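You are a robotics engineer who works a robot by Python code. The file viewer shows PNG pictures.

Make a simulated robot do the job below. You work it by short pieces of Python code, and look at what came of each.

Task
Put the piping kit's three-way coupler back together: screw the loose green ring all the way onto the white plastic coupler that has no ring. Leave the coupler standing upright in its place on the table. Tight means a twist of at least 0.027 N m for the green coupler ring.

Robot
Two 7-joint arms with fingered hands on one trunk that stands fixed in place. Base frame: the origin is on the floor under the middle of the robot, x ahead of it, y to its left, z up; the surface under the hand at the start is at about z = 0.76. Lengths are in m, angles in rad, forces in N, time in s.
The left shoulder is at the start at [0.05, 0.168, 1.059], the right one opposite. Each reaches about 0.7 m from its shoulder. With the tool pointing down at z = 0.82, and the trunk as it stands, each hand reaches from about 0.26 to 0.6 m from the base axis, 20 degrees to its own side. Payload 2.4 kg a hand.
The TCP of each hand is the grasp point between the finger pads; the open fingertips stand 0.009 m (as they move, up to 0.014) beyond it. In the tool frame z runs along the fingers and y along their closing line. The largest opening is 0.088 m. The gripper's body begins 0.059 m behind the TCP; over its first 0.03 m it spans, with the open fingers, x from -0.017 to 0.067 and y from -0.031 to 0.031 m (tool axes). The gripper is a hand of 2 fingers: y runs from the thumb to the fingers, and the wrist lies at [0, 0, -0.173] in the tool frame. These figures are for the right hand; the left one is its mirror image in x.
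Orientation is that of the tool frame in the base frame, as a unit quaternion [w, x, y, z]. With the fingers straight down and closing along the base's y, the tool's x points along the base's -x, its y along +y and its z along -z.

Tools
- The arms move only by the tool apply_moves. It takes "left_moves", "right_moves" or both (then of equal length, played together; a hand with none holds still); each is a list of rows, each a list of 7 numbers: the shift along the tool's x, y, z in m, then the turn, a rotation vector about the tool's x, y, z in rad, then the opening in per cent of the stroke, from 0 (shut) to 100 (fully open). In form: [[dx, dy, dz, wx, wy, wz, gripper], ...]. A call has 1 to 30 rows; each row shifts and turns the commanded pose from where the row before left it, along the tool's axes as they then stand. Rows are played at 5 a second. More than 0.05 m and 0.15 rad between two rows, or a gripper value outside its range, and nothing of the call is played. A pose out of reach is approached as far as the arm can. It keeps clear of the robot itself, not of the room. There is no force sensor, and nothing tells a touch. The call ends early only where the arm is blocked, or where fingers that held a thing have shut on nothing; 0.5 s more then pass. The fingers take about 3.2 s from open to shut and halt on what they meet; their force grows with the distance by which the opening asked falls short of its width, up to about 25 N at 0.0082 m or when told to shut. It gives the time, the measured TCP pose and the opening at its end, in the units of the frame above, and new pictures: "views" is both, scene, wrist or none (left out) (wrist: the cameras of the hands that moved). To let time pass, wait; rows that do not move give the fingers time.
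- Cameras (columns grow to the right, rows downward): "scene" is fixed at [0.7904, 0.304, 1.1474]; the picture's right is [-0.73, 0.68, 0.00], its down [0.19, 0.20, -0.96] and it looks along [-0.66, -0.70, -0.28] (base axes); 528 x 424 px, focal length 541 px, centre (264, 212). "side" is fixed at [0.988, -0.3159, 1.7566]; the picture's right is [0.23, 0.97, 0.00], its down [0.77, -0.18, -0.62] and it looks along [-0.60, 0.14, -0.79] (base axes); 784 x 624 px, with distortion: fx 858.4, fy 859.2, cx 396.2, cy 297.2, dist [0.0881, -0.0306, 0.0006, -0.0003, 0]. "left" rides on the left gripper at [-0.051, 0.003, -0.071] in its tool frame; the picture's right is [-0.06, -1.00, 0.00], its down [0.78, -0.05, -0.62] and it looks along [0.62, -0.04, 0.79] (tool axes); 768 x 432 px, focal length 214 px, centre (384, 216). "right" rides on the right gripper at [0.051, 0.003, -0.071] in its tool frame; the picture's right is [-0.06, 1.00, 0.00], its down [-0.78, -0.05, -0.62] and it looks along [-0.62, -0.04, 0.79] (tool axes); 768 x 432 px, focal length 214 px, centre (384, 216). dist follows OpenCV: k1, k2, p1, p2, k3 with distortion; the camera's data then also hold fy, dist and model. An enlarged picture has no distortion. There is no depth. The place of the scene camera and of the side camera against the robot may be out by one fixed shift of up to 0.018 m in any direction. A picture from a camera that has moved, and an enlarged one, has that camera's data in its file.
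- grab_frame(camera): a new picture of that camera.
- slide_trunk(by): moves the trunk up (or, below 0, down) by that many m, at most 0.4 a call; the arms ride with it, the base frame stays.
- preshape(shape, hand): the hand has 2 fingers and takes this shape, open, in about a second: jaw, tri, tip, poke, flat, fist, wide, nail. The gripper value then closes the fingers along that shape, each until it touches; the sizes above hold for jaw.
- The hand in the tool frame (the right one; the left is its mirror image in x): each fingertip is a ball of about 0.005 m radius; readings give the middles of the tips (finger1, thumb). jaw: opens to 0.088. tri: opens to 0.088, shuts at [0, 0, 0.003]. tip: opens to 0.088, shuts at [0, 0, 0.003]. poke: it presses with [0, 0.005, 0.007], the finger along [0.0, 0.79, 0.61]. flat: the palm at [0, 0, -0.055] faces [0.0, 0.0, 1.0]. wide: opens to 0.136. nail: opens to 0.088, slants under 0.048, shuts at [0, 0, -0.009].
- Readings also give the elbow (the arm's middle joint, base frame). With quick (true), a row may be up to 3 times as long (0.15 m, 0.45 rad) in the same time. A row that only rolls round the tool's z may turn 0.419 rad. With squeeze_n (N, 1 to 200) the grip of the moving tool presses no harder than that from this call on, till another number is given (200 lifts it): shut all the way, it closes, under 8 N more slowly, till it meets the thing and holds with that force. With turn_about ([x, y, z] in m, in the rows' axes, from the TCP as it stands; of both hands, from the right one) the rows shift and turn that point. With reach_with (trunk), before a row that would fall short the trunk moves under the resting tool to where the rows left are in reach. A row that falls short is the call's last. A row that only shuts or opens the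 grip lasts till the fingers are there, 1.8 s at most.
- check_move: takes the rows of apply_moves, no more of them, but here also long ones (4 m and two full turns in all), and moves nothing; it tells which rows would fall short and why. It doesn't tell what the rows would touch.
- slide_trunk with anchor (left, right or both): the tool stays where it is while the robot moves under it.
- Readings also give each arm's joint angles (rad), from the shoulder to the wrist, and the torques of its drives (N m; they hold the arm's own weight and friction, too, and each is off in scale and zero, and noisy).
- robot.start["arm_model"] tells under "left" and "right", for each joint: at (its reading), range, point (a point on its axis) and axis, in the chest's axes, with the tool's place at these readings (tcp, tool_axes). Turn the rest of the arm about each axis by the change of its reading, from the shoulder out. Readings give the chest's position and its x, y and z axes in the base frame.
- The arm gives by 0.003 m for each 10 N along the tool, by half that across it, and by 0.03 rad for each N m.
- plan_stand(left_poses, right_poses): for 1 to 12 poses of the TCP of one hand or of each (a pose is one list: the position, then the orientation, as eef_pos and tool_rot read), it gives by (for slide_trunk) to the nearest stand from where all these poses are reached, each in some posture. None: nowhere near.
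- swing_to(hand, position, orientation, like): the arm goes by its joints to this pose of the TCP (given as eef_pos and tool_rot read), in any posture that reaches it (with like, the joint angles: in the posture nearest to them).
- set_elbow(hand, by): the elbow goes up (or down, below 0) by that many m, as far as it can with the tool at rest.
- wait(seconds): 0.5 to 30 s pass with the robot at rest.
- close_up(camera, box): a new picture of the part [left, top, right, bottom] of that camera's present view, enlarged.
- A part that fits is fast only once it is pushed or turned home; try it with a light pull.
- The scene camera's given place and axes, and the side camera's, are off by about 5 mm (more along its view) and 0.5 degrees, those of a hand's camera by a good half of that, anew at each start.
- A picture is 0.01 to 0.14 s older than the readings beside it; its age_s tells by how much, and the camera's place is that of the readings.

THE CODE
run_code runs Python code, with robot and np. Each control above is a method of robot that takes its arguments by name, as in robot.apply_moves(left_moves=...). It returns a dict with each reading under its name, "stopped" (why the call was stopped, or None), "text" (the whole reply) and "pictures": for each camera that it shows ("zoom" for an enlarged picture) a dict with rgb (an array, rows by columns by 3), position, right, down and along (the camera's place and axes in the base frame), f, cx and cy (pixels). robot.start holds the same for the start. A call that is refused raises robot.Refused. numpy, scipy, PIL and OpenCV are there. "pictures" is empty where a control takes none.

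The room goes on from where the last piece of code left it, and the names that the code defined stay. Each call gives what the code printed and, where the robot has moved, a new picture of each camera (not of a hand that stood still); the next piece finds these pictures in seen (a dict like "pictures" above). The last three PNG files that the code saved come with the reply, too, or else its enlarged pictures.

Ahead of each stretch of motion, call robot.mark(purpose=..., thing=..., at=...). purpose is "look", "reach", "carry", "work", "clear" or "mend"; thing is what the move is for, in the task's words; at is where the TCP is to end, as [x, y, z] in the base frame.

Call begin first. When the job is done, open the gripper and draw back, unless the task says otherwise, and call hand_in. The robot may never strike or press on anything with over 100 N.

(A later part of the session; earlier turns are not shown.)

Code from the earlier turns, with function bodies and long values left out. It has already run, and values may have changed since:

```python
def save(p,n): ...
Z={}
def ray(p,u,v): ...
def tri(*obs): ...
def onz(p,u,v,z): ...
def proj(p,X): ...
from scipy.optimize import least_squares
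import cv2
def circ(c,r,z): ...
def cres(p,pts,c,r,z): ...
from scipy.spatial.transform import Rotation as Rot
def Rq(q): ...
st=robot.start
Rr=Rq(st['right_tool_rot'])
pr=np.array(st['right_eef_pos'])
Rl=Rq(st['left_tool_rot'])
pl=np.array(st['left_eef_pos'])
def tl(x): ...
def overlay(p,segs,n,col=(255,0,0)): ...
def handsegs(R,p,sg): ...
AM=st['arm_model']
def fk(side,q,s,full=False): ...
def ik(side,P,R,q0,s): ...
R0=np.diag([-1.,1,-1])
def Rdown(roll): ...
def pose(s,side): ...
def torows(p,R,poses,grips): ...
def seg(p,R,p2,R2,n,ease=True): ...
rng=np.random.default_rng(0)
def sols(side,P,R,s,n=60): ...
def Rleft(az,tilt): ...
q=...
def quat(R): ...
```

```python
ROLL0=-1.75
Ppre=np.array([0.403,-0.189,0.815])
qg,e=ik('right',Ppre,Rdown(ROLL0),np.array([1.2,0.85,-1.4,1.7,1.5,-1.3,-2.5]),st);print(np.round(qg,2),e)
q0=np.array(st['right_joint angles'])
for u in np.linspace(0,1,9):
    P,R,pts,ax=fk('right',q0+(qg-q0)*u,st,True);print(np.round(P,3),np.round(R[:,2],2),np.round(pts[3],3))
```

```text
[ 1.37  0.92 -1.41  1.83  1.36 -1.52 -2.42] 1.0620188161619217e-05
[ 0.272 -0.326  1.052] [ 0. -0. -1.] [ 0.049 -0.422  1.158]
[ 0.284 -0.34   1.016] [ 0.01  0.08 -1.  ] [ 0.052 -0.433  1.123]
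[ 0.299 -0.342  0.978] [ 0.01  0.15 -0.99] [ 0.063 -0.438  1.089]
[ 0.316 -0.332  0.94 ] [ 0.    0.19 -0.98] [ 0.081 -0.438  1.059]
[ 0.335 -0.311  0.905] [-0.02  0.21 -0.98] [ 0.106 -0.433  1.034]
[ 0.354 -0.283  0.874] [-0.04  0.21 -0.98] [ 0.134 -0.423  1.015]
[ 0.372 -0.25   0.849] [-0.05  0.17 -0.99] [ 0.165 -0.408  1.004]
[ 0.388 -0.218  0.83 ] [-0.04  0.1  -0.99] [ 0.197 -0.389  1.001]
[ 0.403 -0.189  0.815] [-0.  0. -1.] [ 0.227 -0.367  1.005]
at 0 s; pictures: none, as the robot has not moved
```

```python
robot.mark(purpose='reach',thing='loose green ring',at=[0.403,-0.189,0.768])
s=robot.swing_to(hand='right',position=Ppre.tolist(),orientation=quat(Rdown(ROLL0)),like=qg.tolist())
print(s['text'])
```

```text
clock: 3.2
left_eef_pos: [0.3585, -0.0087, 1.1566]
left_tool_rot: [-0.001, 0.0, 1.0, 0.001]
left_width: 0.0878
left_shape: jaw
left_fingertips: [[-0.0009, 0.0497, 0.0026], [0.0001, -0.05, 0.0027]]
left_joint angles: [2.276, 0.209, -1.34, 1.326, -1.054, 2.011, -0.267]
left_joint torques: [7.79, 0.96, 2.98, -1.41, 0.05, 0.11, 0.01]
left_elbow: [0.2724, 0.2018, 1.2145]
right_eef_pos: [0.4031, -0.1899, 0.815]
right_tool_rot: [0.001, 0.767, -0.642, -0.001]
right_width: 0.088
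right_shape: jaw
right_fingertips: [[-0.0003, 0.0486, 0.0042], [0.0, -0.0501, 0.0025]]
right_joint angles: [1.342, 0.929, -1.37, 1.854, 1.347, -1.552, -2.414]
right_joint torques: [6.89, 2.01, 3.81, 0.76, 0.0, 0.06, 0.08]
right_elbow: [0.2234, -0.3671, 1.001]
trunk travel left (down, up): [-0.29, 0.56]
chest position: [0.0342, -0.0009, 1.0606]
chest axes: [[0.9923, 0.0002, -0.1241], [0.0, 1.0, 0.001], [0.1241, -0.001, 0.9923]]
at 3 s; pictures: scene, right, side
```

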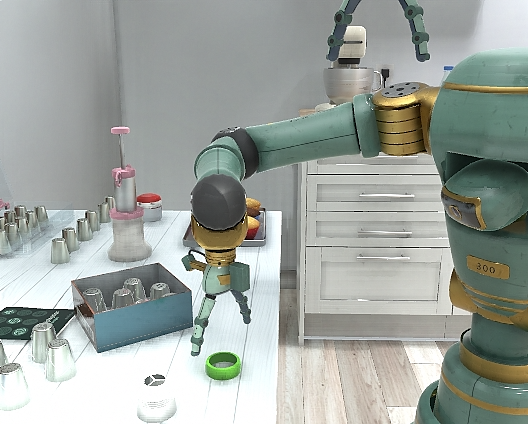

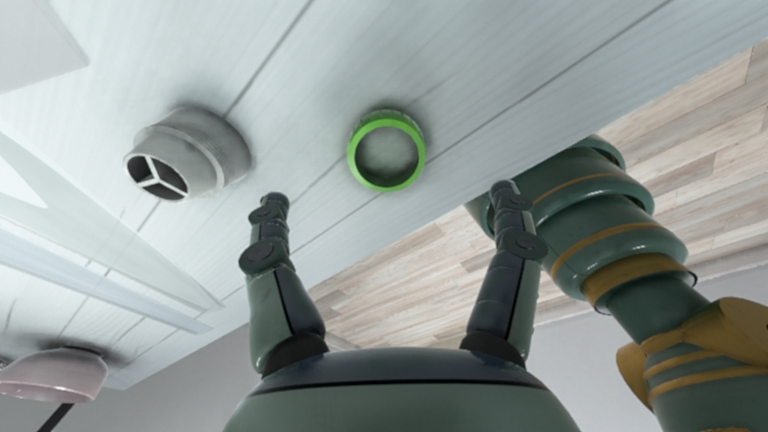

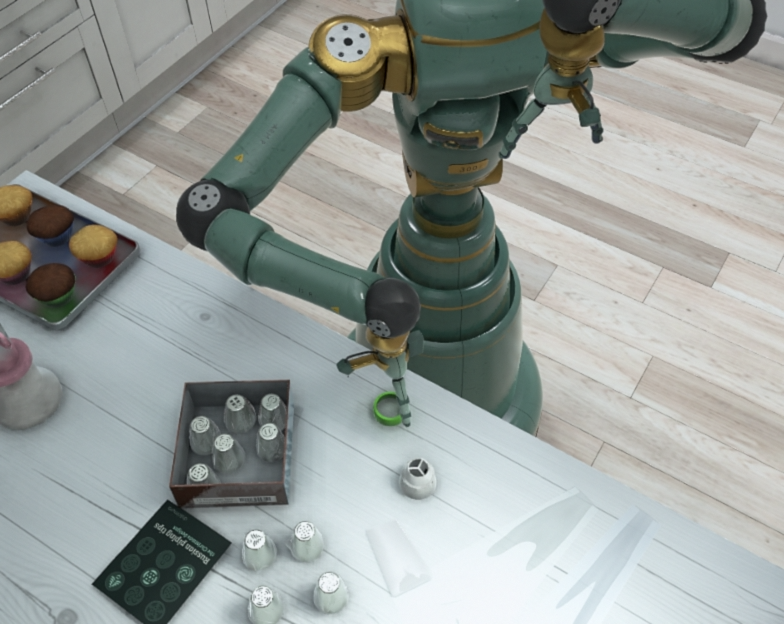

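```python
ST={}
def cu(key,cam,box,fn=None):
    r=robot.close_up(camera=cam,box=[int(v) for v in box]);p=r['pictures']['zoom'];Z[key]=p;p['cam']=cam;p['s']=s
    if fn: save(p,fn)
    return p
for k,c in dict(a='side',b='scene',c='right',a2='scene',b2='scene',c2='right',a3='left',b3='right',c3='right',a4='scene',b4='side',c4='side',l5='left').items():
    Z[k]['cam']=c;Z[k]['s']=st
cu('r1','right',[300,102,470,198],'a.png');cu('r2','right',[95,102,280,206],'b.png');cu('s1','scene',[160,280,290,386],'c.png')
for k in ('r1','r2'): print({a:v for a,v in Z[k].items() if a not in('rgb','s')})
```

```text
{'position': array([ 0.4091, -0.2417,  0.8857]), 'right': array([-0.9934, -0.1151,  0.0033]), 'down': array([-0.0885,  0.7819,  0.6172]), 'along': array([-0.0736,  0.6128, -0.7868]), 'f': 961.5, 'cx': 379.5, 'cy': 513.0, 'age_s': 0.041, 'cam': 'right'}
{'position': array([ 0.4091, -0.2417,  0.8857]), 'right': array([-0.9934, -0.1151,  0.0033]), 'down': array([-0.0885,  0.7819,  0.6172]), 'along': array([-0.0736,  0.6128, -0.7868]), 'f': 887.0, 'cx': 1199.7, 'cy': 473.4, 'age_s': 0.041, 'cam': 'right'}
at 3 s; pictures: a.png, b.png, c.png
```

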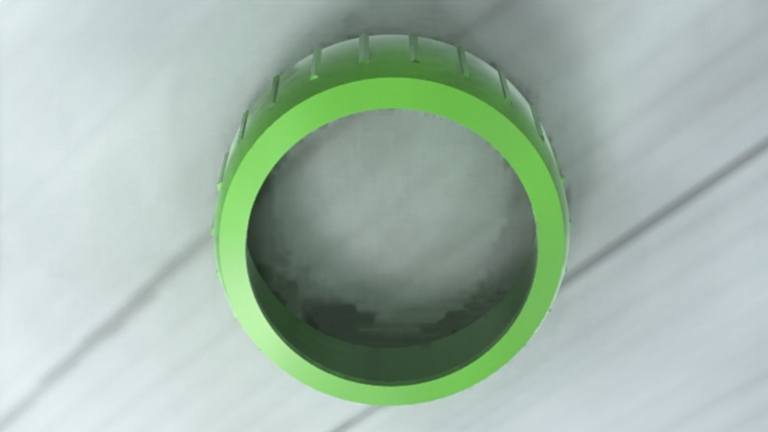

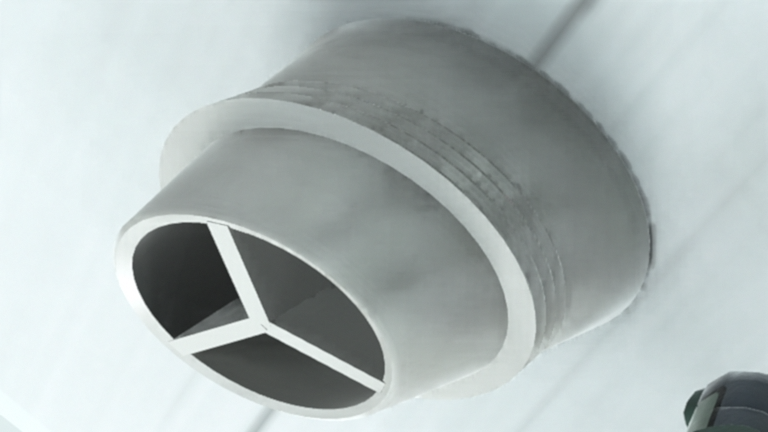

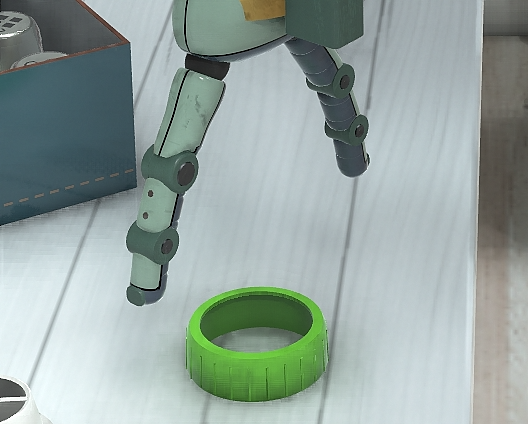

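```python
cu('r3','right',[180,180,360,282],'a.png');cu('r4','right',[425,170,605,272],'b.png');cu('d1','side',[325,330,475,450],'c.png')
```

```text
at 3 s; pictures: a.png, b.png, c.png
```

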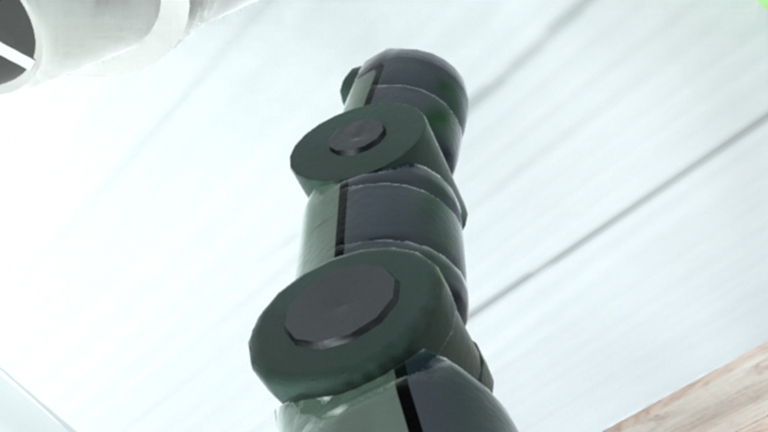

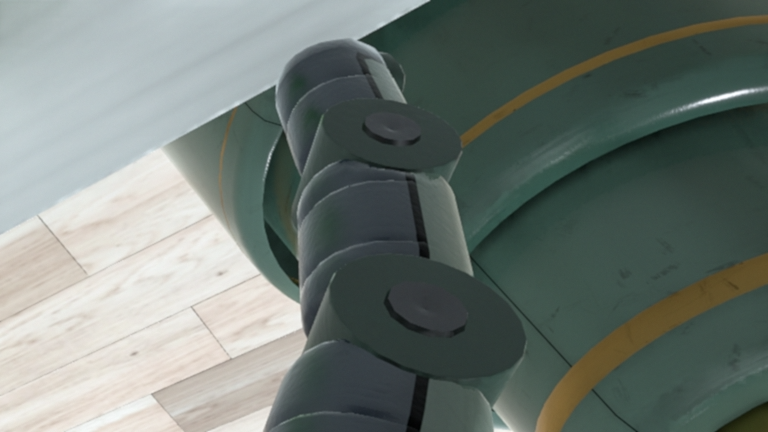

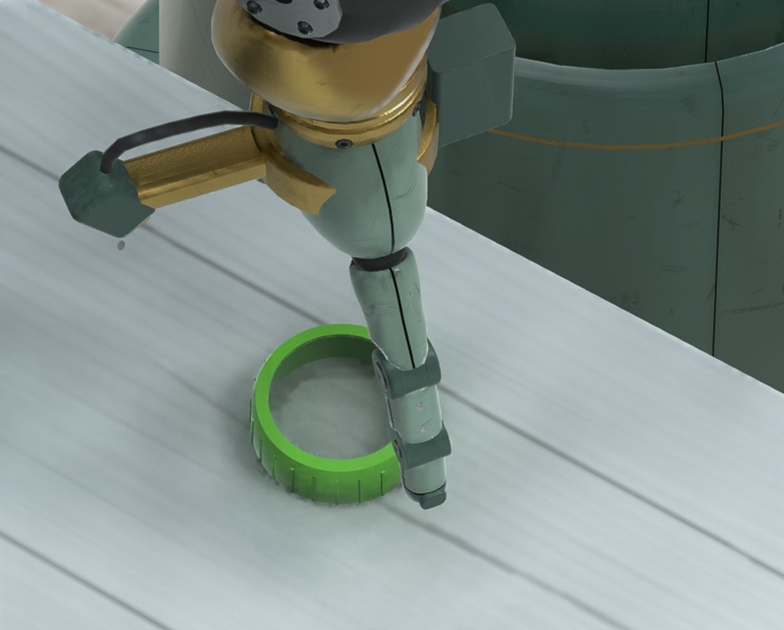

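```python
from scipy.ndimage import map_coordinates, gaussian_filter
CAMS=['scene','side','right','left']
def corr(p,cal):
    c=cal[p['cam']];B=np.stack([p['right'],p['down'],p['along']],1)
    U,_,Vt=np.linalg.svd(B);B=U@Vt
    B2=B@Rot.from_rotvec(c[3:]).as_matrix()
    q=dict(p);q['position']=p['position']+B@c[:3]+(cal['shift'] if p['cam'] in('scene','side') else 0)
    q['right'],q['down'],q['along']=B2.T;return q
def snap(p,pts,w=5,n=60,ch=1,keep=None):
    e=cv2.fitEllipse(np.array(pts,np.float32));(cx,cy),(a,b),an=e;an=np.radians(an)
    t=np.linspace(0,2*np.pi,n,endpoint=False);M=np.array([[np.cos(an),-np.sin(an)],[np.sin(an),np.cos(an)]])
    P=np.stack([a/2*np.cos(t),b/2*np.sin(t)],1)@M.T+[cx,cy];N=np.stack([b*np.cos(t),a*np.sin(t)],1)@M.T;N/=np.linalg.norm(N,axis=1)[:,None]
    im=p['rgb'].astype(float);im=gaussian_filter(im[...,1]-im[...,2]*0.8,0.8)
    o=np.linspace(-w,w,8*w+1);out=[]
    for a_,n_ in zip(P,N):
        v=map_coordinates(im,[a_[1]+o*n_[1],a_[0]+o*n_[0]],order=1);g=np.gradient(v);g=gaussian_filter(g,2)
        out.append(a_+n_*o[np.argmax(g)]+0.5)
    return np.array(out)
RI={'r1':[(246,247),(538,247),(392,107),(392,386),(290,148),(495,345)],
    'b3':[(281,255),(509,200),(425,126),(365,332),(330,162),(470,286)],
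    'a3':[(301,250),(481,185),(415,110),(360,323),(345,144),(440,285)],
    'b2':[(169,177),(347,165),(258,123),(250,218),(200,135),(310,206)],
    'a':[(228,125),(363,125),(296,66),(296,184),(248,84),(344,166)]}
RI={k:snap(Z[k],v) for k,v in RI.items()}
CC={'top':{'a2':[(174,160),(321,140),(247,110.5),(230,193),(275,186.5),(200,125),(300,118)],'c3':[(354,315),(498,290),(440,249),(410,357),(380,271),(470,339)],
           'r2':[(115,262),(180,214),(260,236),(340,290),(392,360),(330,419),(220,385),(140,315)]},
    'sh':{'a2':[(141,237),(160,274),(225,290),(290,281),(340,254),(362,215),(155,206),(343,179)],'c3':[(293,270),(320,212),(380,176),(430,168),(490,186),(513,230)],
          'a':[(351,455),(511,455),(432,527),(375,507),(488,507)],'r2':[(160,165),(190,113),(250,97),(340,117),(430,166),(500,237),(535,325),(515,377)]},
    'base':{'a2':[(133,355),(160,399),(230,417),(290,411),(350,383),(388,328)],'c3':[(247,190),(270,135),(330,92),(400,77),(450,90)],'a':[(339,500),(521,500),(432,580),(370,559),(490,559)],
          'r2':[(400,17),(470,33),(550,81),(615,150),(651,240)]}}
PT={'a2':(247,150),'c3':(426,303),'a':(432.5,425),'r2':(261,324)}
def tipw(s,side,i): 
    p,R=pose(s,side);return p+R@np.array(s[side+'_fingertips'][i])
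TIPS=[('a4',(322,391),tipw(st,'right',0)),('a4',(199,373),tipw(st,'right',1)),('b4',(524,543),tipw(st,'right',0)),('b4',(237,589),tipw(st,'right',1)),
      ('c4',(529,513),tipw(st,'left',0)),('c4',(191,567),tipw(st,'left',1)),('s1',(351.5,162),tipw(s,'right',0)),('s1',(148,287),tipw(s,'right',1)),('d1',(424,482),tipw(s,'right',1)),
      ('r3',(410,100),tipw(s,'right',1)),('r4',(335,90),tipw(s,'right',0))]
def unpack(x):
    cal={c:x[6*i:6*i+6] for i,c in enumerate(CAMS)};cal['shift']=x[24:27];return cal,x[27:]
def resid(x):
    cal,g=unpack(x);r=[]
    for c in CAMS:
        k=1 if c in('scene','side') else 0.55
        r+=list(cal[c][:3]/(np.array([.004,.004,.007])*k))+list(cal[c][3:]/(0.006*k))
    r+=list(cal['shift']/0.008)
    C={k:corr(Z[k],cal) for k in set(list(RI)+list(PT)+[t[0] for t in TIPS])}
    for k,v in RI.items(): r+=list(np.array(cres(C[k],v[::3],g[0:2],g[3],g[2]))/0.0008)
    for nm,(ri,zi) in dict(top=(7,6),sh=(9,8),base=(11,10)).items():
        for k,v in CC[nm].items(): r+=list(np.array(cres(C[k],v,g[4:6],g[ri],g[zi]))/0.0007)
    for k,uv,X in TIPS+[(k,uv,g[4:7]) for k,uv in PT.items()]:
        d=(X-C[k]['position'])@C[k]['along'];r+=list((proj(C[k],X)-uv)*d/C[k]['f']/0.0006)
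    return np.array(r)
x0=np.r_[np.zeros(27),0.403,-0.189,0.77,0.0185,0.513,-0.177,0.796,0.0133,0.781,0.0205,0.756,0.0237]
o=least_squares(resid,x0,x_scale=0.001,loss='soft_l1');cal,G=unpack(o.x)
np.set_printoptions(precision=4,suppress=True,linewidth=160)
print(cal,G,np.sqrt(np.diag(np.linalg.inv(o.jac.T@o.jac)))[27:],o.fun[-30:],sep='\n')
p=corr(Z['r1'],cal)
for nm,pts in dict(out=[(217,245),(567,245),(392,77),(392,406)],base=[(390,34),(290,68),(480,59),(390,347),(300,322),(480,323)]).items():
    for z in (G[2],G[10]): print(nm,z,np.array(cres(p,pts,G[:2],0,z)))
```

```text
{'scene': array([-0.0025, -0.0012,  0.0023, -0.0006, -0.0069,  0.0018]), 'side': array([ 0.0013, -0.0024,  0.0052, -0.0008, -0.0007, -0.0043]), 'right': array([-0.0029,  0.003 , -0.0021, -0.0056,  0.0042,  0.0007]), 'left': array([ 0.0003, -0.0001, -0.0001,  0.0001,  0.0003,  0.0001]), 'shift': array([-0.0066, -0.0017,  0.0052])}
[ 0.4036 -0.1906  0.7746  0.0183  0.511  -0.1791  0.7995  0.013   0.7843  0.0202  0.7602  0.0235]
[0.0004 0.0004 0.0005 0.0001 0.0005 0.0005 0.0006 0.0002 0.0007 0.0002 0.0008 0.0003]
[ 0.1895  1.448  -0.4593 -0.4107  0.4777  1.1427  0.6819  0.8867  1.9441 -0.5086 -0.7177 -1.2542  0.6061  0.404  -0.9778 -2.1536 -0.444  -1.0267 -0.8069
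  0.3163 -0.7996 -0.4912  0.1905  0.1593  0.1722  0.3151 -0.0334  0.254  -0.1691  0.1519]
out 0.7745541981887678 [0.0219 0.0219 0.0217 0.0216]
out 0.7602180568994011 [0.0246 0.0252 0.0181 0.0306]
base 0.7745541981887678 [0.0261 0.0254 0.0254 0.0123 0.0148 0.0146]
base 0.7602180568994011 [0.023  0.023  0.023  0.0201 0.0207 0.021 ]
at 3 s; pictures: none, as the robot has not moved
```

```python
CMD={'right':(Ppre.copy(),Rdown(ROLL0)),'left':(pl.copy(),Rl.copy())}
def brief(s,sides=('right',)):
    print('t',s['clock'],'stopped',s['stopped'])
    for h in sides:
        p,R=pose(s,h);print(h,p,'cmd',CMD[h][0],'rot err',Rot.from_matrix(CMD[h][1].T@R).as_rotvec(),'w',s[h+'_width'],s[h+'_fingertips'],'\n q',s[h+'_joint angles'],'tau',s[h+'_joint torques'])
def go(right=None,left=None,**kw):
    global s
    a={}
    for h,v in (('right',right),('left',left)):
        if v is not None:
            ps,g=v;g=[g]*len(ps) if np.isscalar(g) else g
            a[h+'_moves']=torows(*CMD[h],ps,g)
    s=robot.apply_moves(**a,**kw)
    for h,v in (('right',right),('left',left)):
        if v is not None: CMD[h]=(np.array(v[0][-1][0]),v[0][-1][1])
    brief(s,[k[:-6] for k in a])
    extra=[l for l in s['text'].split('\n') if not l.startswith(('left_','right_','chest','trunk','clock'))]
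    if extra: print(extra)
    return s
robot.mark(purpose='reach',thing='loose green ring',at=[0.4036,-0.1904,0.776])
go(right=(seg(*CMD['right'],[0.4036,-0.1902,0.776],Rdown(ROLL0),6),np.linspace(100,66,7)[1:]))
cu('r5','right',[270,130,510,265],'a.png');cu('s2','scene',[170,305,280,393],'b.png');cu('d2','side',[330,350,460,454],'c.png')
```

```text
t 4.9 stopped None
right [ 0.4042 -0.1888  0.7771] cmd [ 0.4036 -0.1902  0.776 ] rot err [-0.0028 -0.0003  0.0022] w 0.0516 [[-0.0001, 0.0269, 0.0043], [-0.0001, -0.0322, 0.0028]] 
 q [1.265, 0.904, -1.403, 1.796, 1.278, -1.466, -2.435] tau [6.59, 1.98, 3.82, 0.84, -0.03, 0.07, 0.06]
["right joints allow a turn about the tool's z of: [5.76, -0.524]"]
at 5 s; pictures: scene, right, side, a.png, b.png, c.png
```

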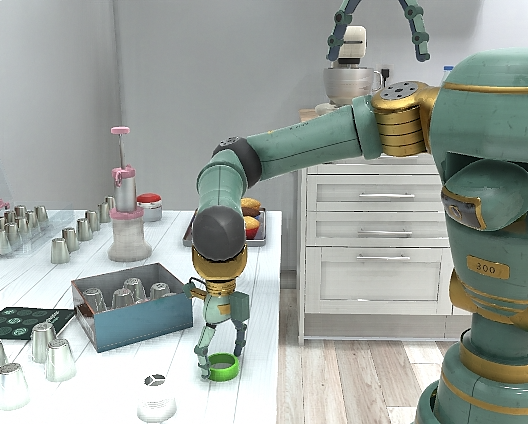

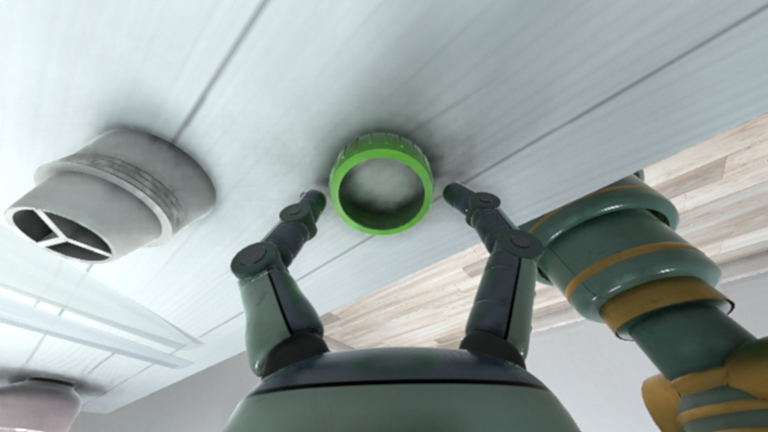

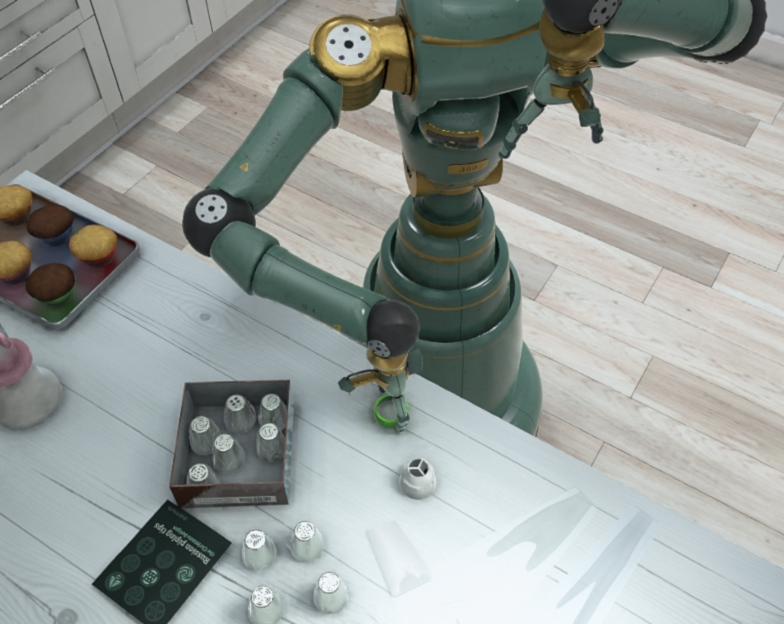

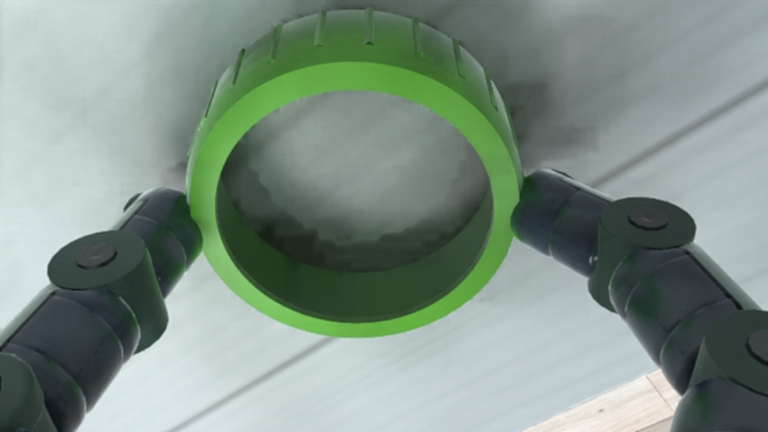

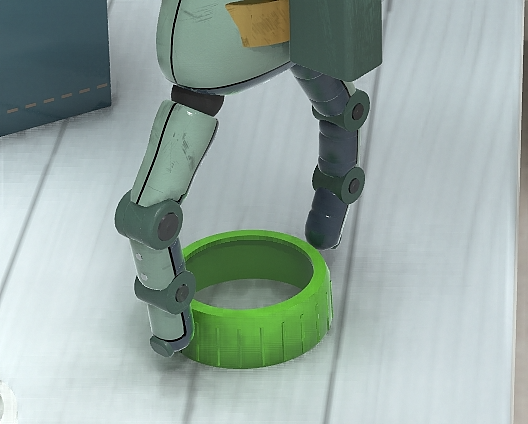

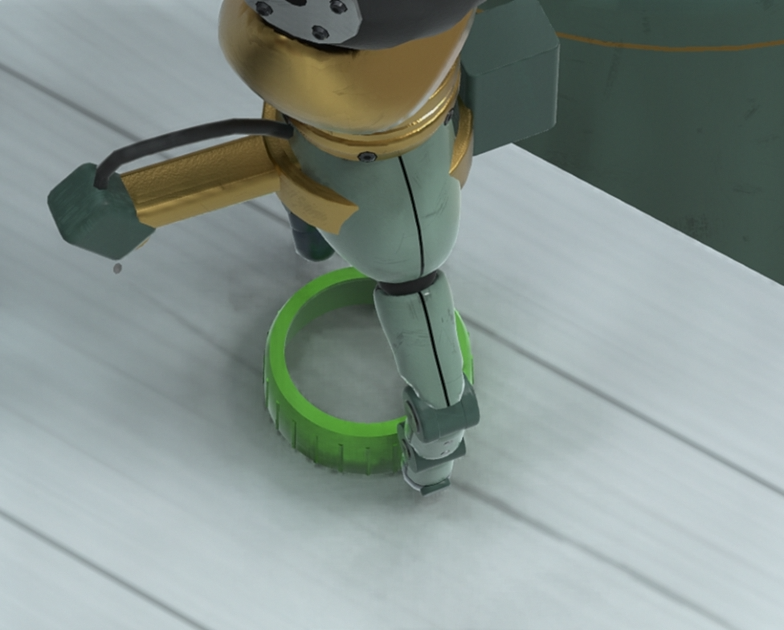

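```python
r=robot.grab_frame(camera='right');print(r['text']);print(r.keys())
cu('r5','right',[270,120,510,255],'a.png');cu('s2','scene',[170,305,280,393],'b.png');cu('r6','right',[0,120,270,272],'c.png')
print({a:v for a,v in Z['r5'].items() if a not in('rgb','s')})
```

```text
taken
dict_keys(['stopped', 'text', 'taken', 'pictures'])
{'position': array([ 0.4091, -0.2412,  0.8472]), 'right': array([-0.9932, -0.1163,  0.0045]), 'down': array([-0.0886,  0.7809,  0.6182]), 'along': array([-0.0754,  0.6136, -0.786 ]), 'f': 683.7, 'cx': 364.8, 'cy': 307.2, 'age_s': 0.038, 'cam': 'right'}
at 5 s; pictures: a.png, b.png, c.png
```

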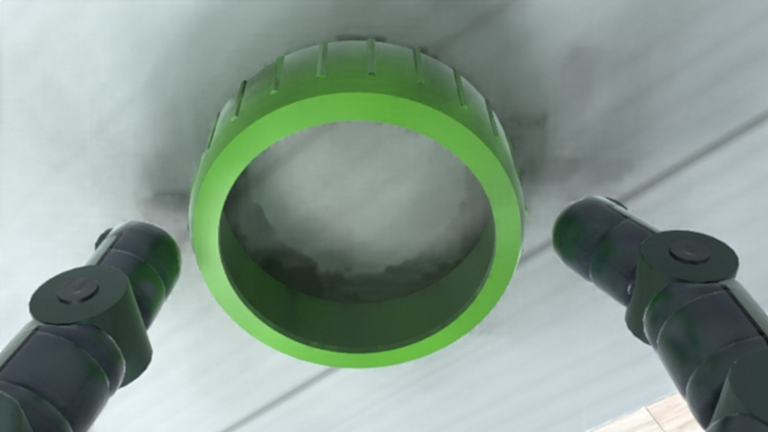

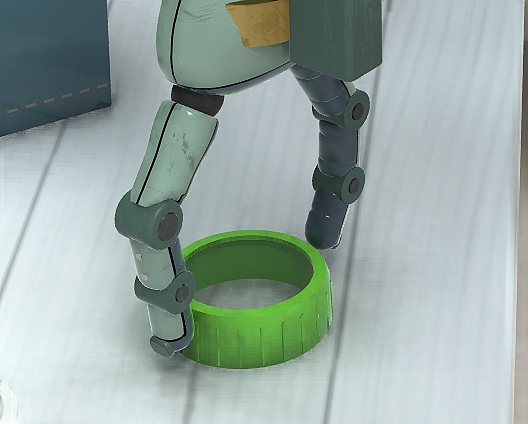

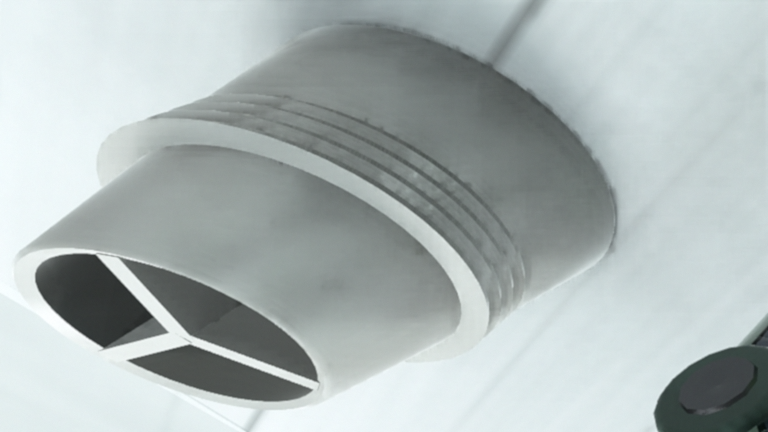

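```python
RI['r5']=snap(Z['r5'],[(219,235),(495,235),(357,121),(357,353),(260,154),(455,318)])
CC['top']['r6']=[(14,268),(70,248),(170,269),(260,315),(322,380),(260,408),(160,383),(60,328)]
CC['sh']['r6']=[(97,163),(130,124),(180,118),(280,141),(380,191),(450,248),(489,315),(465,352)]
CC['base']['r6']=[(350,24),(430,38),(510,79),(580,145),(615,215)]
PT['r6']=(182,339)
o=least_squares(resid,o.x,x_scale=0.001,loss='soft_l1');cal,G=unpack(o.x);print(cal,G,o.cost,sep='\n')
def ringfit(k,pts,r=None,z=None,x0=None):
    p=corr(Z[k],cal)
    f=least_squares(lambda x:cres(p,pts,x[:2],G[3],x[2]),G[:3] if x0 is None else x0);return f.x,np.abs(f.fun).max()
for k in RI: print(k,ringfit(k,RI[k]))
P,R=pose(s,'right');print('ring in tool',R.T@(G[:3]-P))
p=corr(Z['r5'],cal)
for uv in [(139,261),(594,236)]:
    print([R.T@(onz(p,*uv,P[2]-dz)-P) for dz in (0.003,0.004)])
print(R.T@(tri((p,139,261),(corr(Z['s2'],cal),171,331))[0]-P),R.T@(tri((p,594,236),(corr(Z['s2'],cal),323.5,232))[0]-P))
```

```text
{'scene': array([-0.0022, -0.0015,  0.0029, -0.0017, -0.0092,  0.0033]), 'side': array([ 0.0017, -0.0021,  0.0055, -0.0017, -0.0017, -0.0047]), 'right': array([-0.002 ,  0.0024, -0.0034, -0.0095,  0.0016, -0.0026]), 'left': array([ 0.0004, -0.0001, -0.0006,  0.0002,  0.0004,  0.0002]), 'shift': array([-0.0076, -0.0008,  0.0057])}
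[ 0.4039 -0.1907  0.7749  0.0184  0.511  -0.1791  0.8001  0.013   0.7849  0.0203  0.7606  0.0236]
53.548813188489895
r1 (array([ 0.4032, -0.1914,  0.7753]), np.float64(6.066329934850678e-05))
b3 (array([ 0.4033, -0.1912,  0.7756]), np.float64(4.820241211812501e-05))
a3 (array([ 0.4039, -0.1906,  0.7753]), np.float64(8.975030097769718e-05))
b2 (array([ 0.4016, -0.1935,  0.7727]), np.float64(0.00012049876054230288))
a (array([ 0.4021, -0.1903,  0.772 ]), np.float64(7.130558292634676e-05))
r5 (array([ 0.4057, -0.1903,  0.7757]), np.float64(6.041689712315765e-05))
ring in tool [0.0019 0.0007 0.0022]
[array([ 0.0009, -0.0313,  0.0029]), array([ 0.0002, -0.0317,  0.0039])]
[array([0.0013, 0.0305, 0.0031]), array([0.0006, 0.0309, 0.0041])]
[ 0.0007 -0.0324  0.0041] [0.001  0.0299 0.0048]
at 5 s; pictures: none, as the robot has not moved
```

```python
r5pts=RI.pop('r5')
o=least_squares(resid,o.x,x_scale=0.001,loss='soft_l1');cal,G=unpack(o.x);print(cal,G,o.cost,sep='\n')
for k in RI: print(k,ringfit(k,RI[k]))
rc=ringfit('r5',r5pts)[0];print(rc,R.T@(rc-P))
s2p=snap(Z['s2'],[(186,262),(314,270),(250,236),(245,310),(210,243),(290,298)]);s2p=s2p[s2p[:,0]>200]
print(least_squares(lambda x:cres(corr(Z['s2'],cal),s2p,x,G[3],G[2]),G[:2]).x, least_squares(lambda x:cres(corr(Z['b2'],cal),RI['b2'],x,G[3],G[2]),G[:2]).x)
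p=corr(Z['r5'],cal)
for uv in [(139,261),(594,236)]:
    print([R.T@(onz(p,*uv,P[2]-dz)-P) for dz in (0.003,0.004)])
```

```text
{'scene': array([-0.0025, -0.0013,  0.0029, -0.0012, -0.0081,  0.0027]), 'side': array([ 0.0018, -0.0024,  0.0053, -0.0014, -0.002 , -0.005 ]), 'right': array([-0.0031,  0.0027, -0.0028, -0.0076,  0.0042, -0.0002]), 'left': array([ 0.0004, -0.0001, -0.0004,  0.0002,  0.0003,  0.0002]), 'shift': array([-0.0069, -0.0007,  0.0056])}
[ 0.4038 -0.1907  0.7746  0.0184  0.5112 -0.179   0.7998  0.013   0.7847  0.0202  0.7604  0.0235]
27.34917097221949
r1 (array([ 0.4039, -0.1909,  0.7749]), np.float64(5.765824651135856e-05))
b3 (array([ 0.4032, -0.1912,  0.7757]), np.float64(6.763082522190378e-05))
a3 (array([ 0.4038, -0.1905,  0.7751]), np.float64(9.003055901129e-05))
b2 (array([ 0.402 , -0.193 ,  0.7728]), np.float64(0.00010921285735207217))
a (array([ 0.4025, -0.1903,  0.7725]), np.float64(7.25146970806563e-05))
[ 0.4064 -0.1897  0.7753] [ 0.0013 -0.002   0.0018]
[ 0.4073 -0.1904] [ 0.4037 -0.1907]
[array([ 0.0008, -0.0319,  0.0029]), array([ 0.0002, -0.0324,  0.0039])]
[array([0.001 , 0.0296, 0.0031]), array([0.0004, 0.0299, 0.0041])]
at 5 s; pictures: none, as the robot has not moved
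```

```python
tgt=CMD['right'][0]+np.array([0.0011,-0.0006,-0.0048])
robot.mark(purpose='reach',thing='loose green ring',at=tgt.tolist())
go(right=([(tgt,Rdown(ROLL0))]*3,[66,0,0]),squeeze_n=8)
cu('r7','right',[270,130,510,265],'a.png');cu('s3','scene',[170,305,280,393],'b.png')
```

```text
t 7.1 stopped None
right [ 0.4054 -0.1915  0.7721] cmd [ 0.4047 -0.1908  0.7712] rot err [-0.0028 -0.0003  0.0022] w 0.0394 [[0.0003, 0.0236, 0.004], [0.0002, -0.0272, 0.0032]] 
 q [1.257, 0.901, -1.407, 1.784, 1.271, -1.454, -2.442] tau [6.58, 1.72, 3.86, 0.64, -0.02, 0.09, 0.0]
["right joints allow a turn about the tool's z of: [5.76, -0.524]"]
at 7 s; pictures: scene, right, side, a.png, b.png
```

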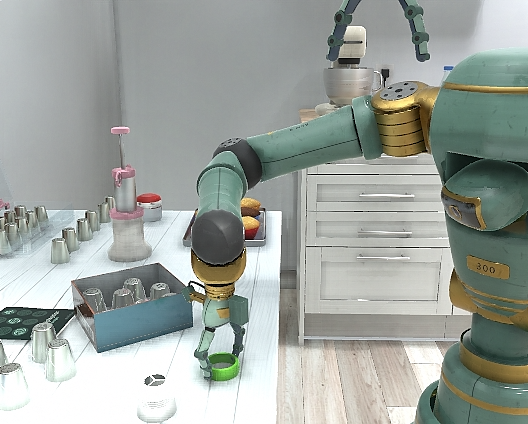

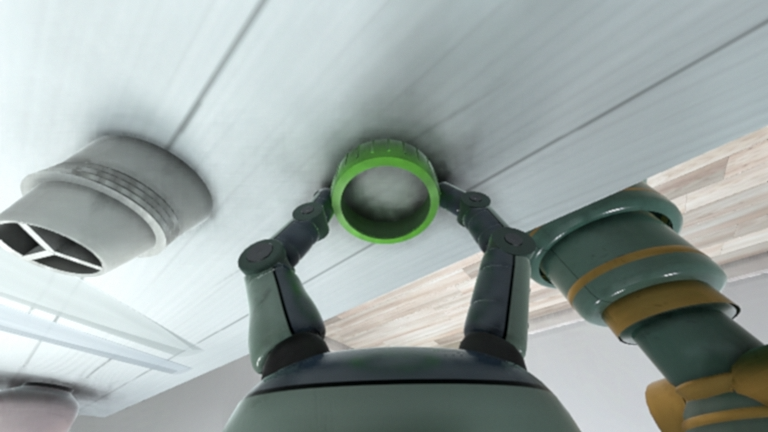

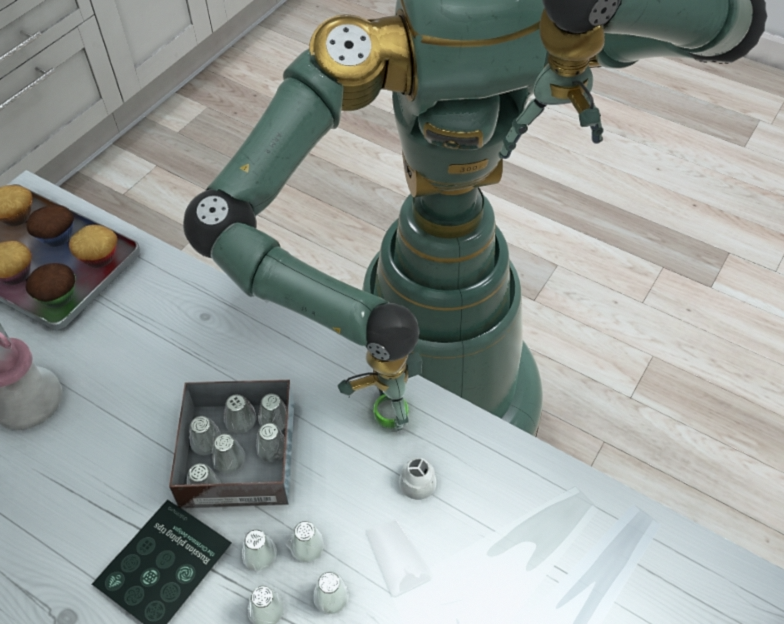

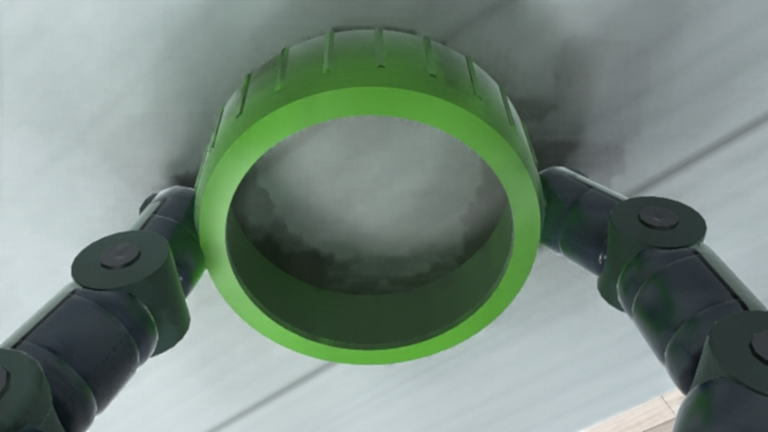

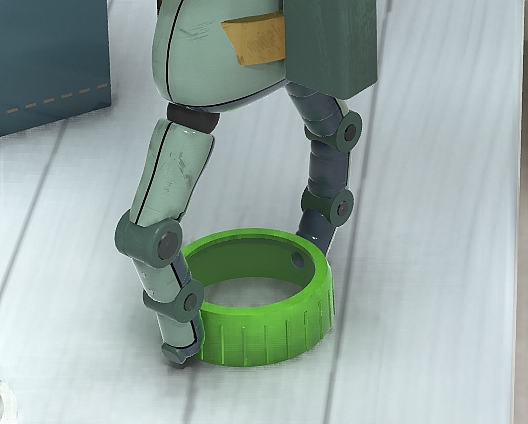

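```python
def ring5(k,pts,x0):
    p=corr(Z[k],cal);rs=[ray(p,*uv) for uv in pts]
    def f(x):
        n=np.array([x[3],x[4],1.]);n/=np.linalg.norm(n)
        return [np.linalg.norm(o_+d*((x[:3]-o_)@n)/(d@n)-x[:3])-G[3] for o_,d in rs]
    f=least_squares(f,np.r_[x0,0,0],x_scale=[.001]*3+[.05]*2,loss='soft_l1',f_scale=1e-4);return f.x,np.abs(f.fun).max()
HP=[(226,232),(513,232),(370,114),(368,349),(268,149),(470,315)]
P,R=pose(s,'right');x,e=ring5('r7',snap(Z['r7'],HP),P);print(x,e,R.T@(x[:3]-P))
from scipy.interpolate import CubicSpline
def curve(way,n,Ra,Rb):
    way=np.array(way,float);d=np.r_[0,np.cumsum(np.linalg.norm(np.diff(way,axis=0),axis=1))];d/=d[-1]
    from scipy.interpolate import PchipInterpolator
    cs=PchipInterpolator(d,way);w=Rot.from_matrix(Ra.T@Rb).as_rotvec();out=[]
    for i in range(1,n+1):
        u=i/n;u=0.4*u+0.6*(3*u*u-2*u**3);out.append((cs(u),Ra@Rot.from_rotvec(w*u).as_matrix()))
    return out
p0=CMD['right'][0];end=np.array([0.5100,-0.1792,0.816])
robot.mark(purpose='carry',thing='loose green ring',at=[0.510,-0.179,0.796])
go(right=(curve([p0,p0+[0.002,0,0.02],[0.43,-0.188,0.815],[0.465,-0.184,0.823],end],11,Rdown(ROLL0),Rdown(ROLL0-0.05)),0),squeeze_n=4)
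cu('r8','right',[270,125,510,260],'a.png');cu('s4','scene',[95,328,215,424],'b.png');cu('d4','side',[365,415,485,511],'c.png')
```

```text
[ 0.4077 -0.1897  0.7758 -0.0001 -0.0009] 4.697562290253976e-05 [-0.0014 -0.0026 -0.0037]
t 9.7 stopped None
right [ 0.5094 -0.1796  0.8157] cmd [ 0.51   -0.1792  0.816 ] rot err [-0.0019  0.0041  0.0038] w 0.0404 [[0.0003, 0.0236, 0.004], [0.0002, -0.0272, 0.0032]] 
 q [1.424, 0.585, -1.351, 1.194, 1.332, -1.553, -2.78] tau [8.4, 0.91, 3.42, 0.77, -0.12, 0.16, 0.09]
["right joints allow a turn about the tool's z of: [5.934, -0.175]"]
at 10 s; pictures: scene, right, side, a.png, b.png, c.png
```

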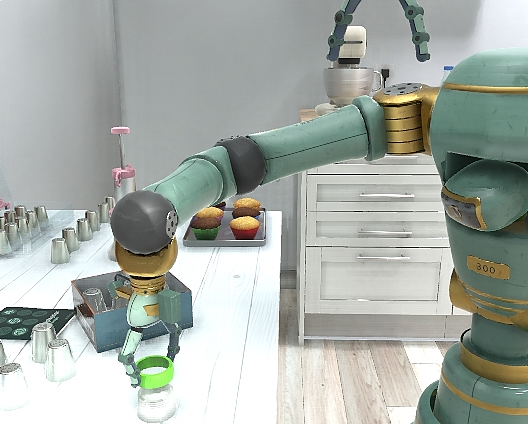

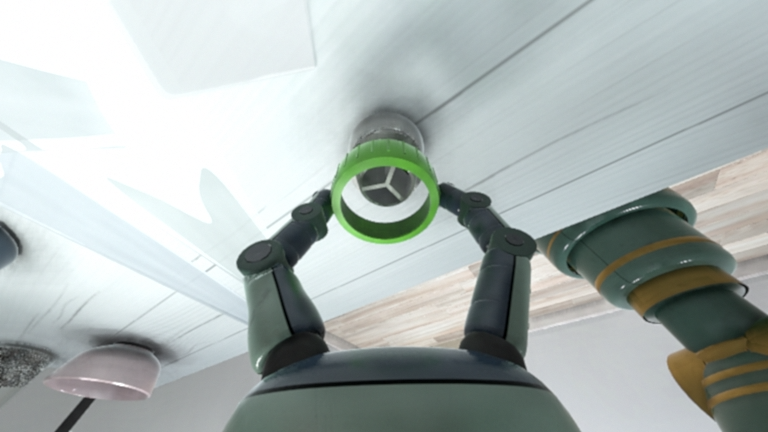

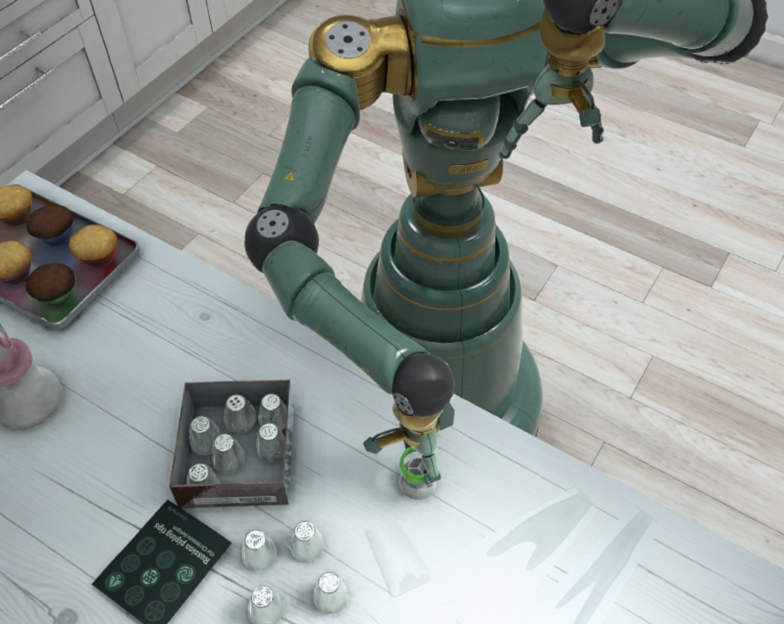

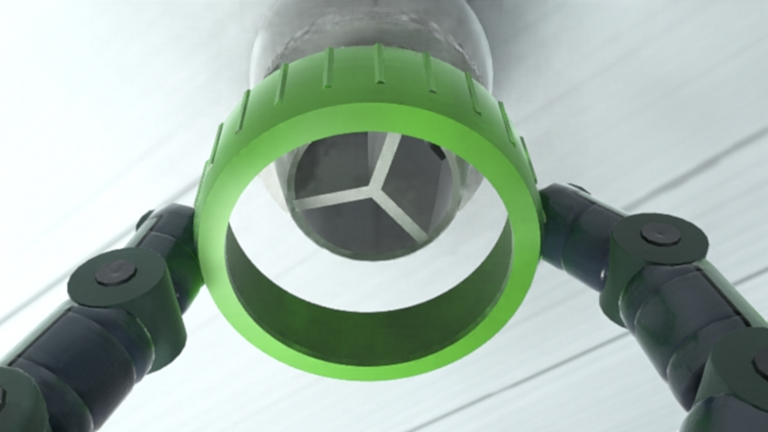

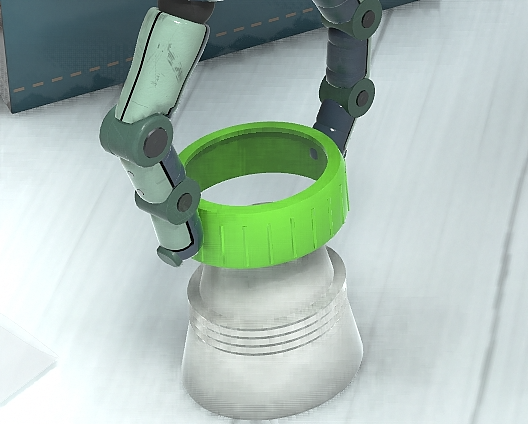

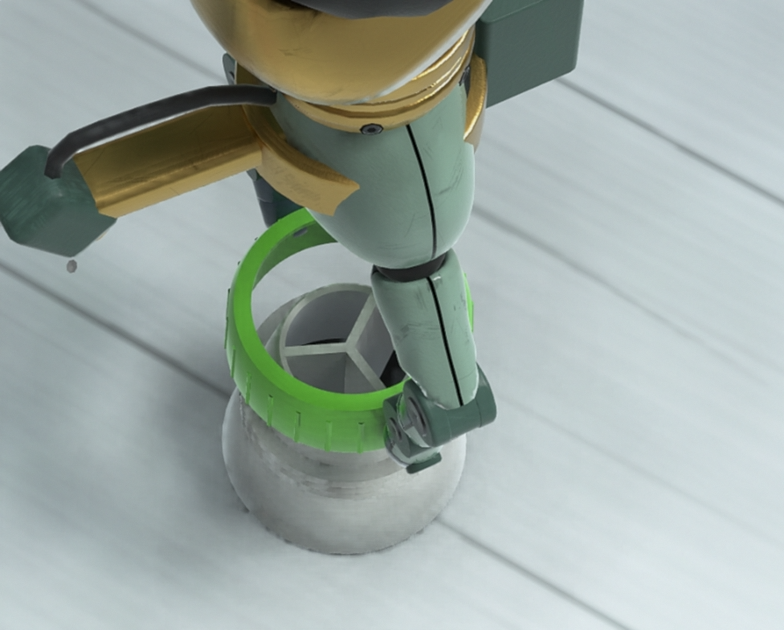

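```python
HP=[(226,248),(513,248),(370,130),(368,365),(268,165),(470,331)]
P,R=pose(s,'right');pts8=snap(Z['r8'],HP);x,e=ring5('r8',pts8,P);print(x,e,R.T@(x[:3]-P))
p=corr(Z['r8'],cal);print('coupler',onz(p,374,191,G[6]),G[4:7], tri((p,374,191),(corr(Z['a2'],cal),247,150),(corr(Z['d4'],cal),349,346)))
f=least_squares(lambda x:cres(p,[(287,190),(310,238),(374,261),(438,238),(461,190),(305,148),(444,150)],x[:2],G[7],x[2]),G[4:7]);print(f.x,f.fun)
sp=snap(Z['s4'],[(183,170),(328,160),(265,126),(250,205),(210,139),(300,192)]);sp=sp[sp[:,0]>200]
dp=snap(Z['d4'],[(251,305),(280,245),(350,218),(350,394),(281,368),(448,305),(400,383)]);dp=dp[(dp[:,0]<300)|((dp[:,1]>370)&(dp[:,0]<395))]
def f(x): return np.r_[cres(corr(Z['s4'],cal),sp,x[:2],G[3],x[2]),cres(corr(Z['d4'],cal),dp,x[:2],G[3],x[2]),cres(p,pts8,x[:2],G[3],x[2])]
f=least_squares(f,P,loss='soft_l1',f_scale=2e-4);print(f.x,np.abs(f.fun).max(),R.T@(f.x-P));zz=f.x[2]
for k,v in (('s4',sp),('d4',dp),('r8',pts8)): print(k,least_squares(lambda x:cres(corr(Z[k],cal),v,x[:2],x[2],zz),np.r_[P[:2],0.018]).x)
print(onz(corr(Z['a2'],cal),247,150,G[6]),onz(corr(Z['d4'],cal),349,346,G[6]))
print('cam in tool', [pose(Z[k]['s'],'right')[1].T@(Z[k]['position']-pose(Z[k]['s'],'right')[0]) for k in ('c','r1','r5','r7','r8')])
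```

```text
[ 0.5127 -0.1792  0.8202 -0.0047  0.006 ] 8.275858804788691e-05 [ 0.0003 -0.0033 -0.0045]
coupler [ 0.5116 -0.1783  0.7998] [ 0.5112 -0.179   0.7998] (array([ 0.5115, -0.1788,  0.8003]), [array([-0.0002, -0.0002, -0.0001]), array([ 0.0001, -0.0001,  0.0001]), array([ 0.0001,  0.0003, -0.    ])])
[ 0.5115 -0.1774  0.7993] [ 0.0003  0.     -0.0004  0.0002  0.0003 -0.0002 -0.0003]
[ 0.5125 -0.1787  0.8194] 0.0020869429015570526 [-0.0001 -0.0032 -0.0037]
s4 [ 0.5123 -0.1784  0.0181]
d4 [ 0.5124 -0.1796  0.0182]
r8 [ 0.5126 -0.1786  0.0185]
[ 0.5112 -0.1792  0.7998] [ 0.5112 -0.1789  0.7998]
cam in tool [array([ 0.0519,  0.0019, -0.0722]), array([ 0.052 ,  0.0034, -0.0707]), array([ 0.0524,  0.0046, -0.0701]), array([ 0.0509,  0.0026, -0.0704]), array([ 0.0524,  0.0021, -0.071 ])]
at 10 s; pictures: none, as the robot has not moved
```

```python
p0,Rc=CMD['right']
dz=[0.004,0.009,0.014,0.018,0.0205,0.0225];dx=[0.0006,0.0012,0.0012,0.0012,0.0012,0.0012]
ps=[(p0+[-a,0,-b],Rc) for a,b in zip(dx,dz)]
robot.mark(purpose='carry',thing='loose green ring',at=ps[-1][0].tolist())
go(right=(ps,0))
def look(tag):
    cu('r'+tag,'right',[270,125,510,260],'a.png');cu('s'+tag,'scene',[105,342,207,424],'b.png');cu('d'+tag,'side',[365,415,485,511],'c.png')
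    P,R=pose(s,'right');x,e=ring5('r'+tag,snap(Z['r'+tag],snap(Z['r'+tag],HP,w=12)),P);print('ring',x,e,'in tool',R.T@(x[:3]-Z['r'+tag]['position'])+[0.0519,0.0029,-0.071]);return x
look('9')
```

```text
t 11.3 stopped None
right [ 0.5086 -0.1798  0.7928] cmd [ 0.5088 -0.1792  0.7935] rot err [-0.0019  0.0041  0.0038] w 0.0404 [[0.0003, 0.0236, 0.004], [0.0002, -0.0272, 0.0032]] 
 q [1.382, 0.572, -1.36, 1.171, 1.309, -1.508, -2.787] tau [9.48, 0.83, 3.35, 0.43, -0.09, 0.02, 0.07]
["right joints allow a turn about the tool's z of: [5.934, -0.175]"]
ring [ 0.5103 -0.1786  0.7981 -0.0038  0.0033] 4.608135950702821e-05 in tool [-0.0002 -0.0025 -0.0043]
at 11 s; pictures: scene, right, side, a.png, b.png, c.png
```

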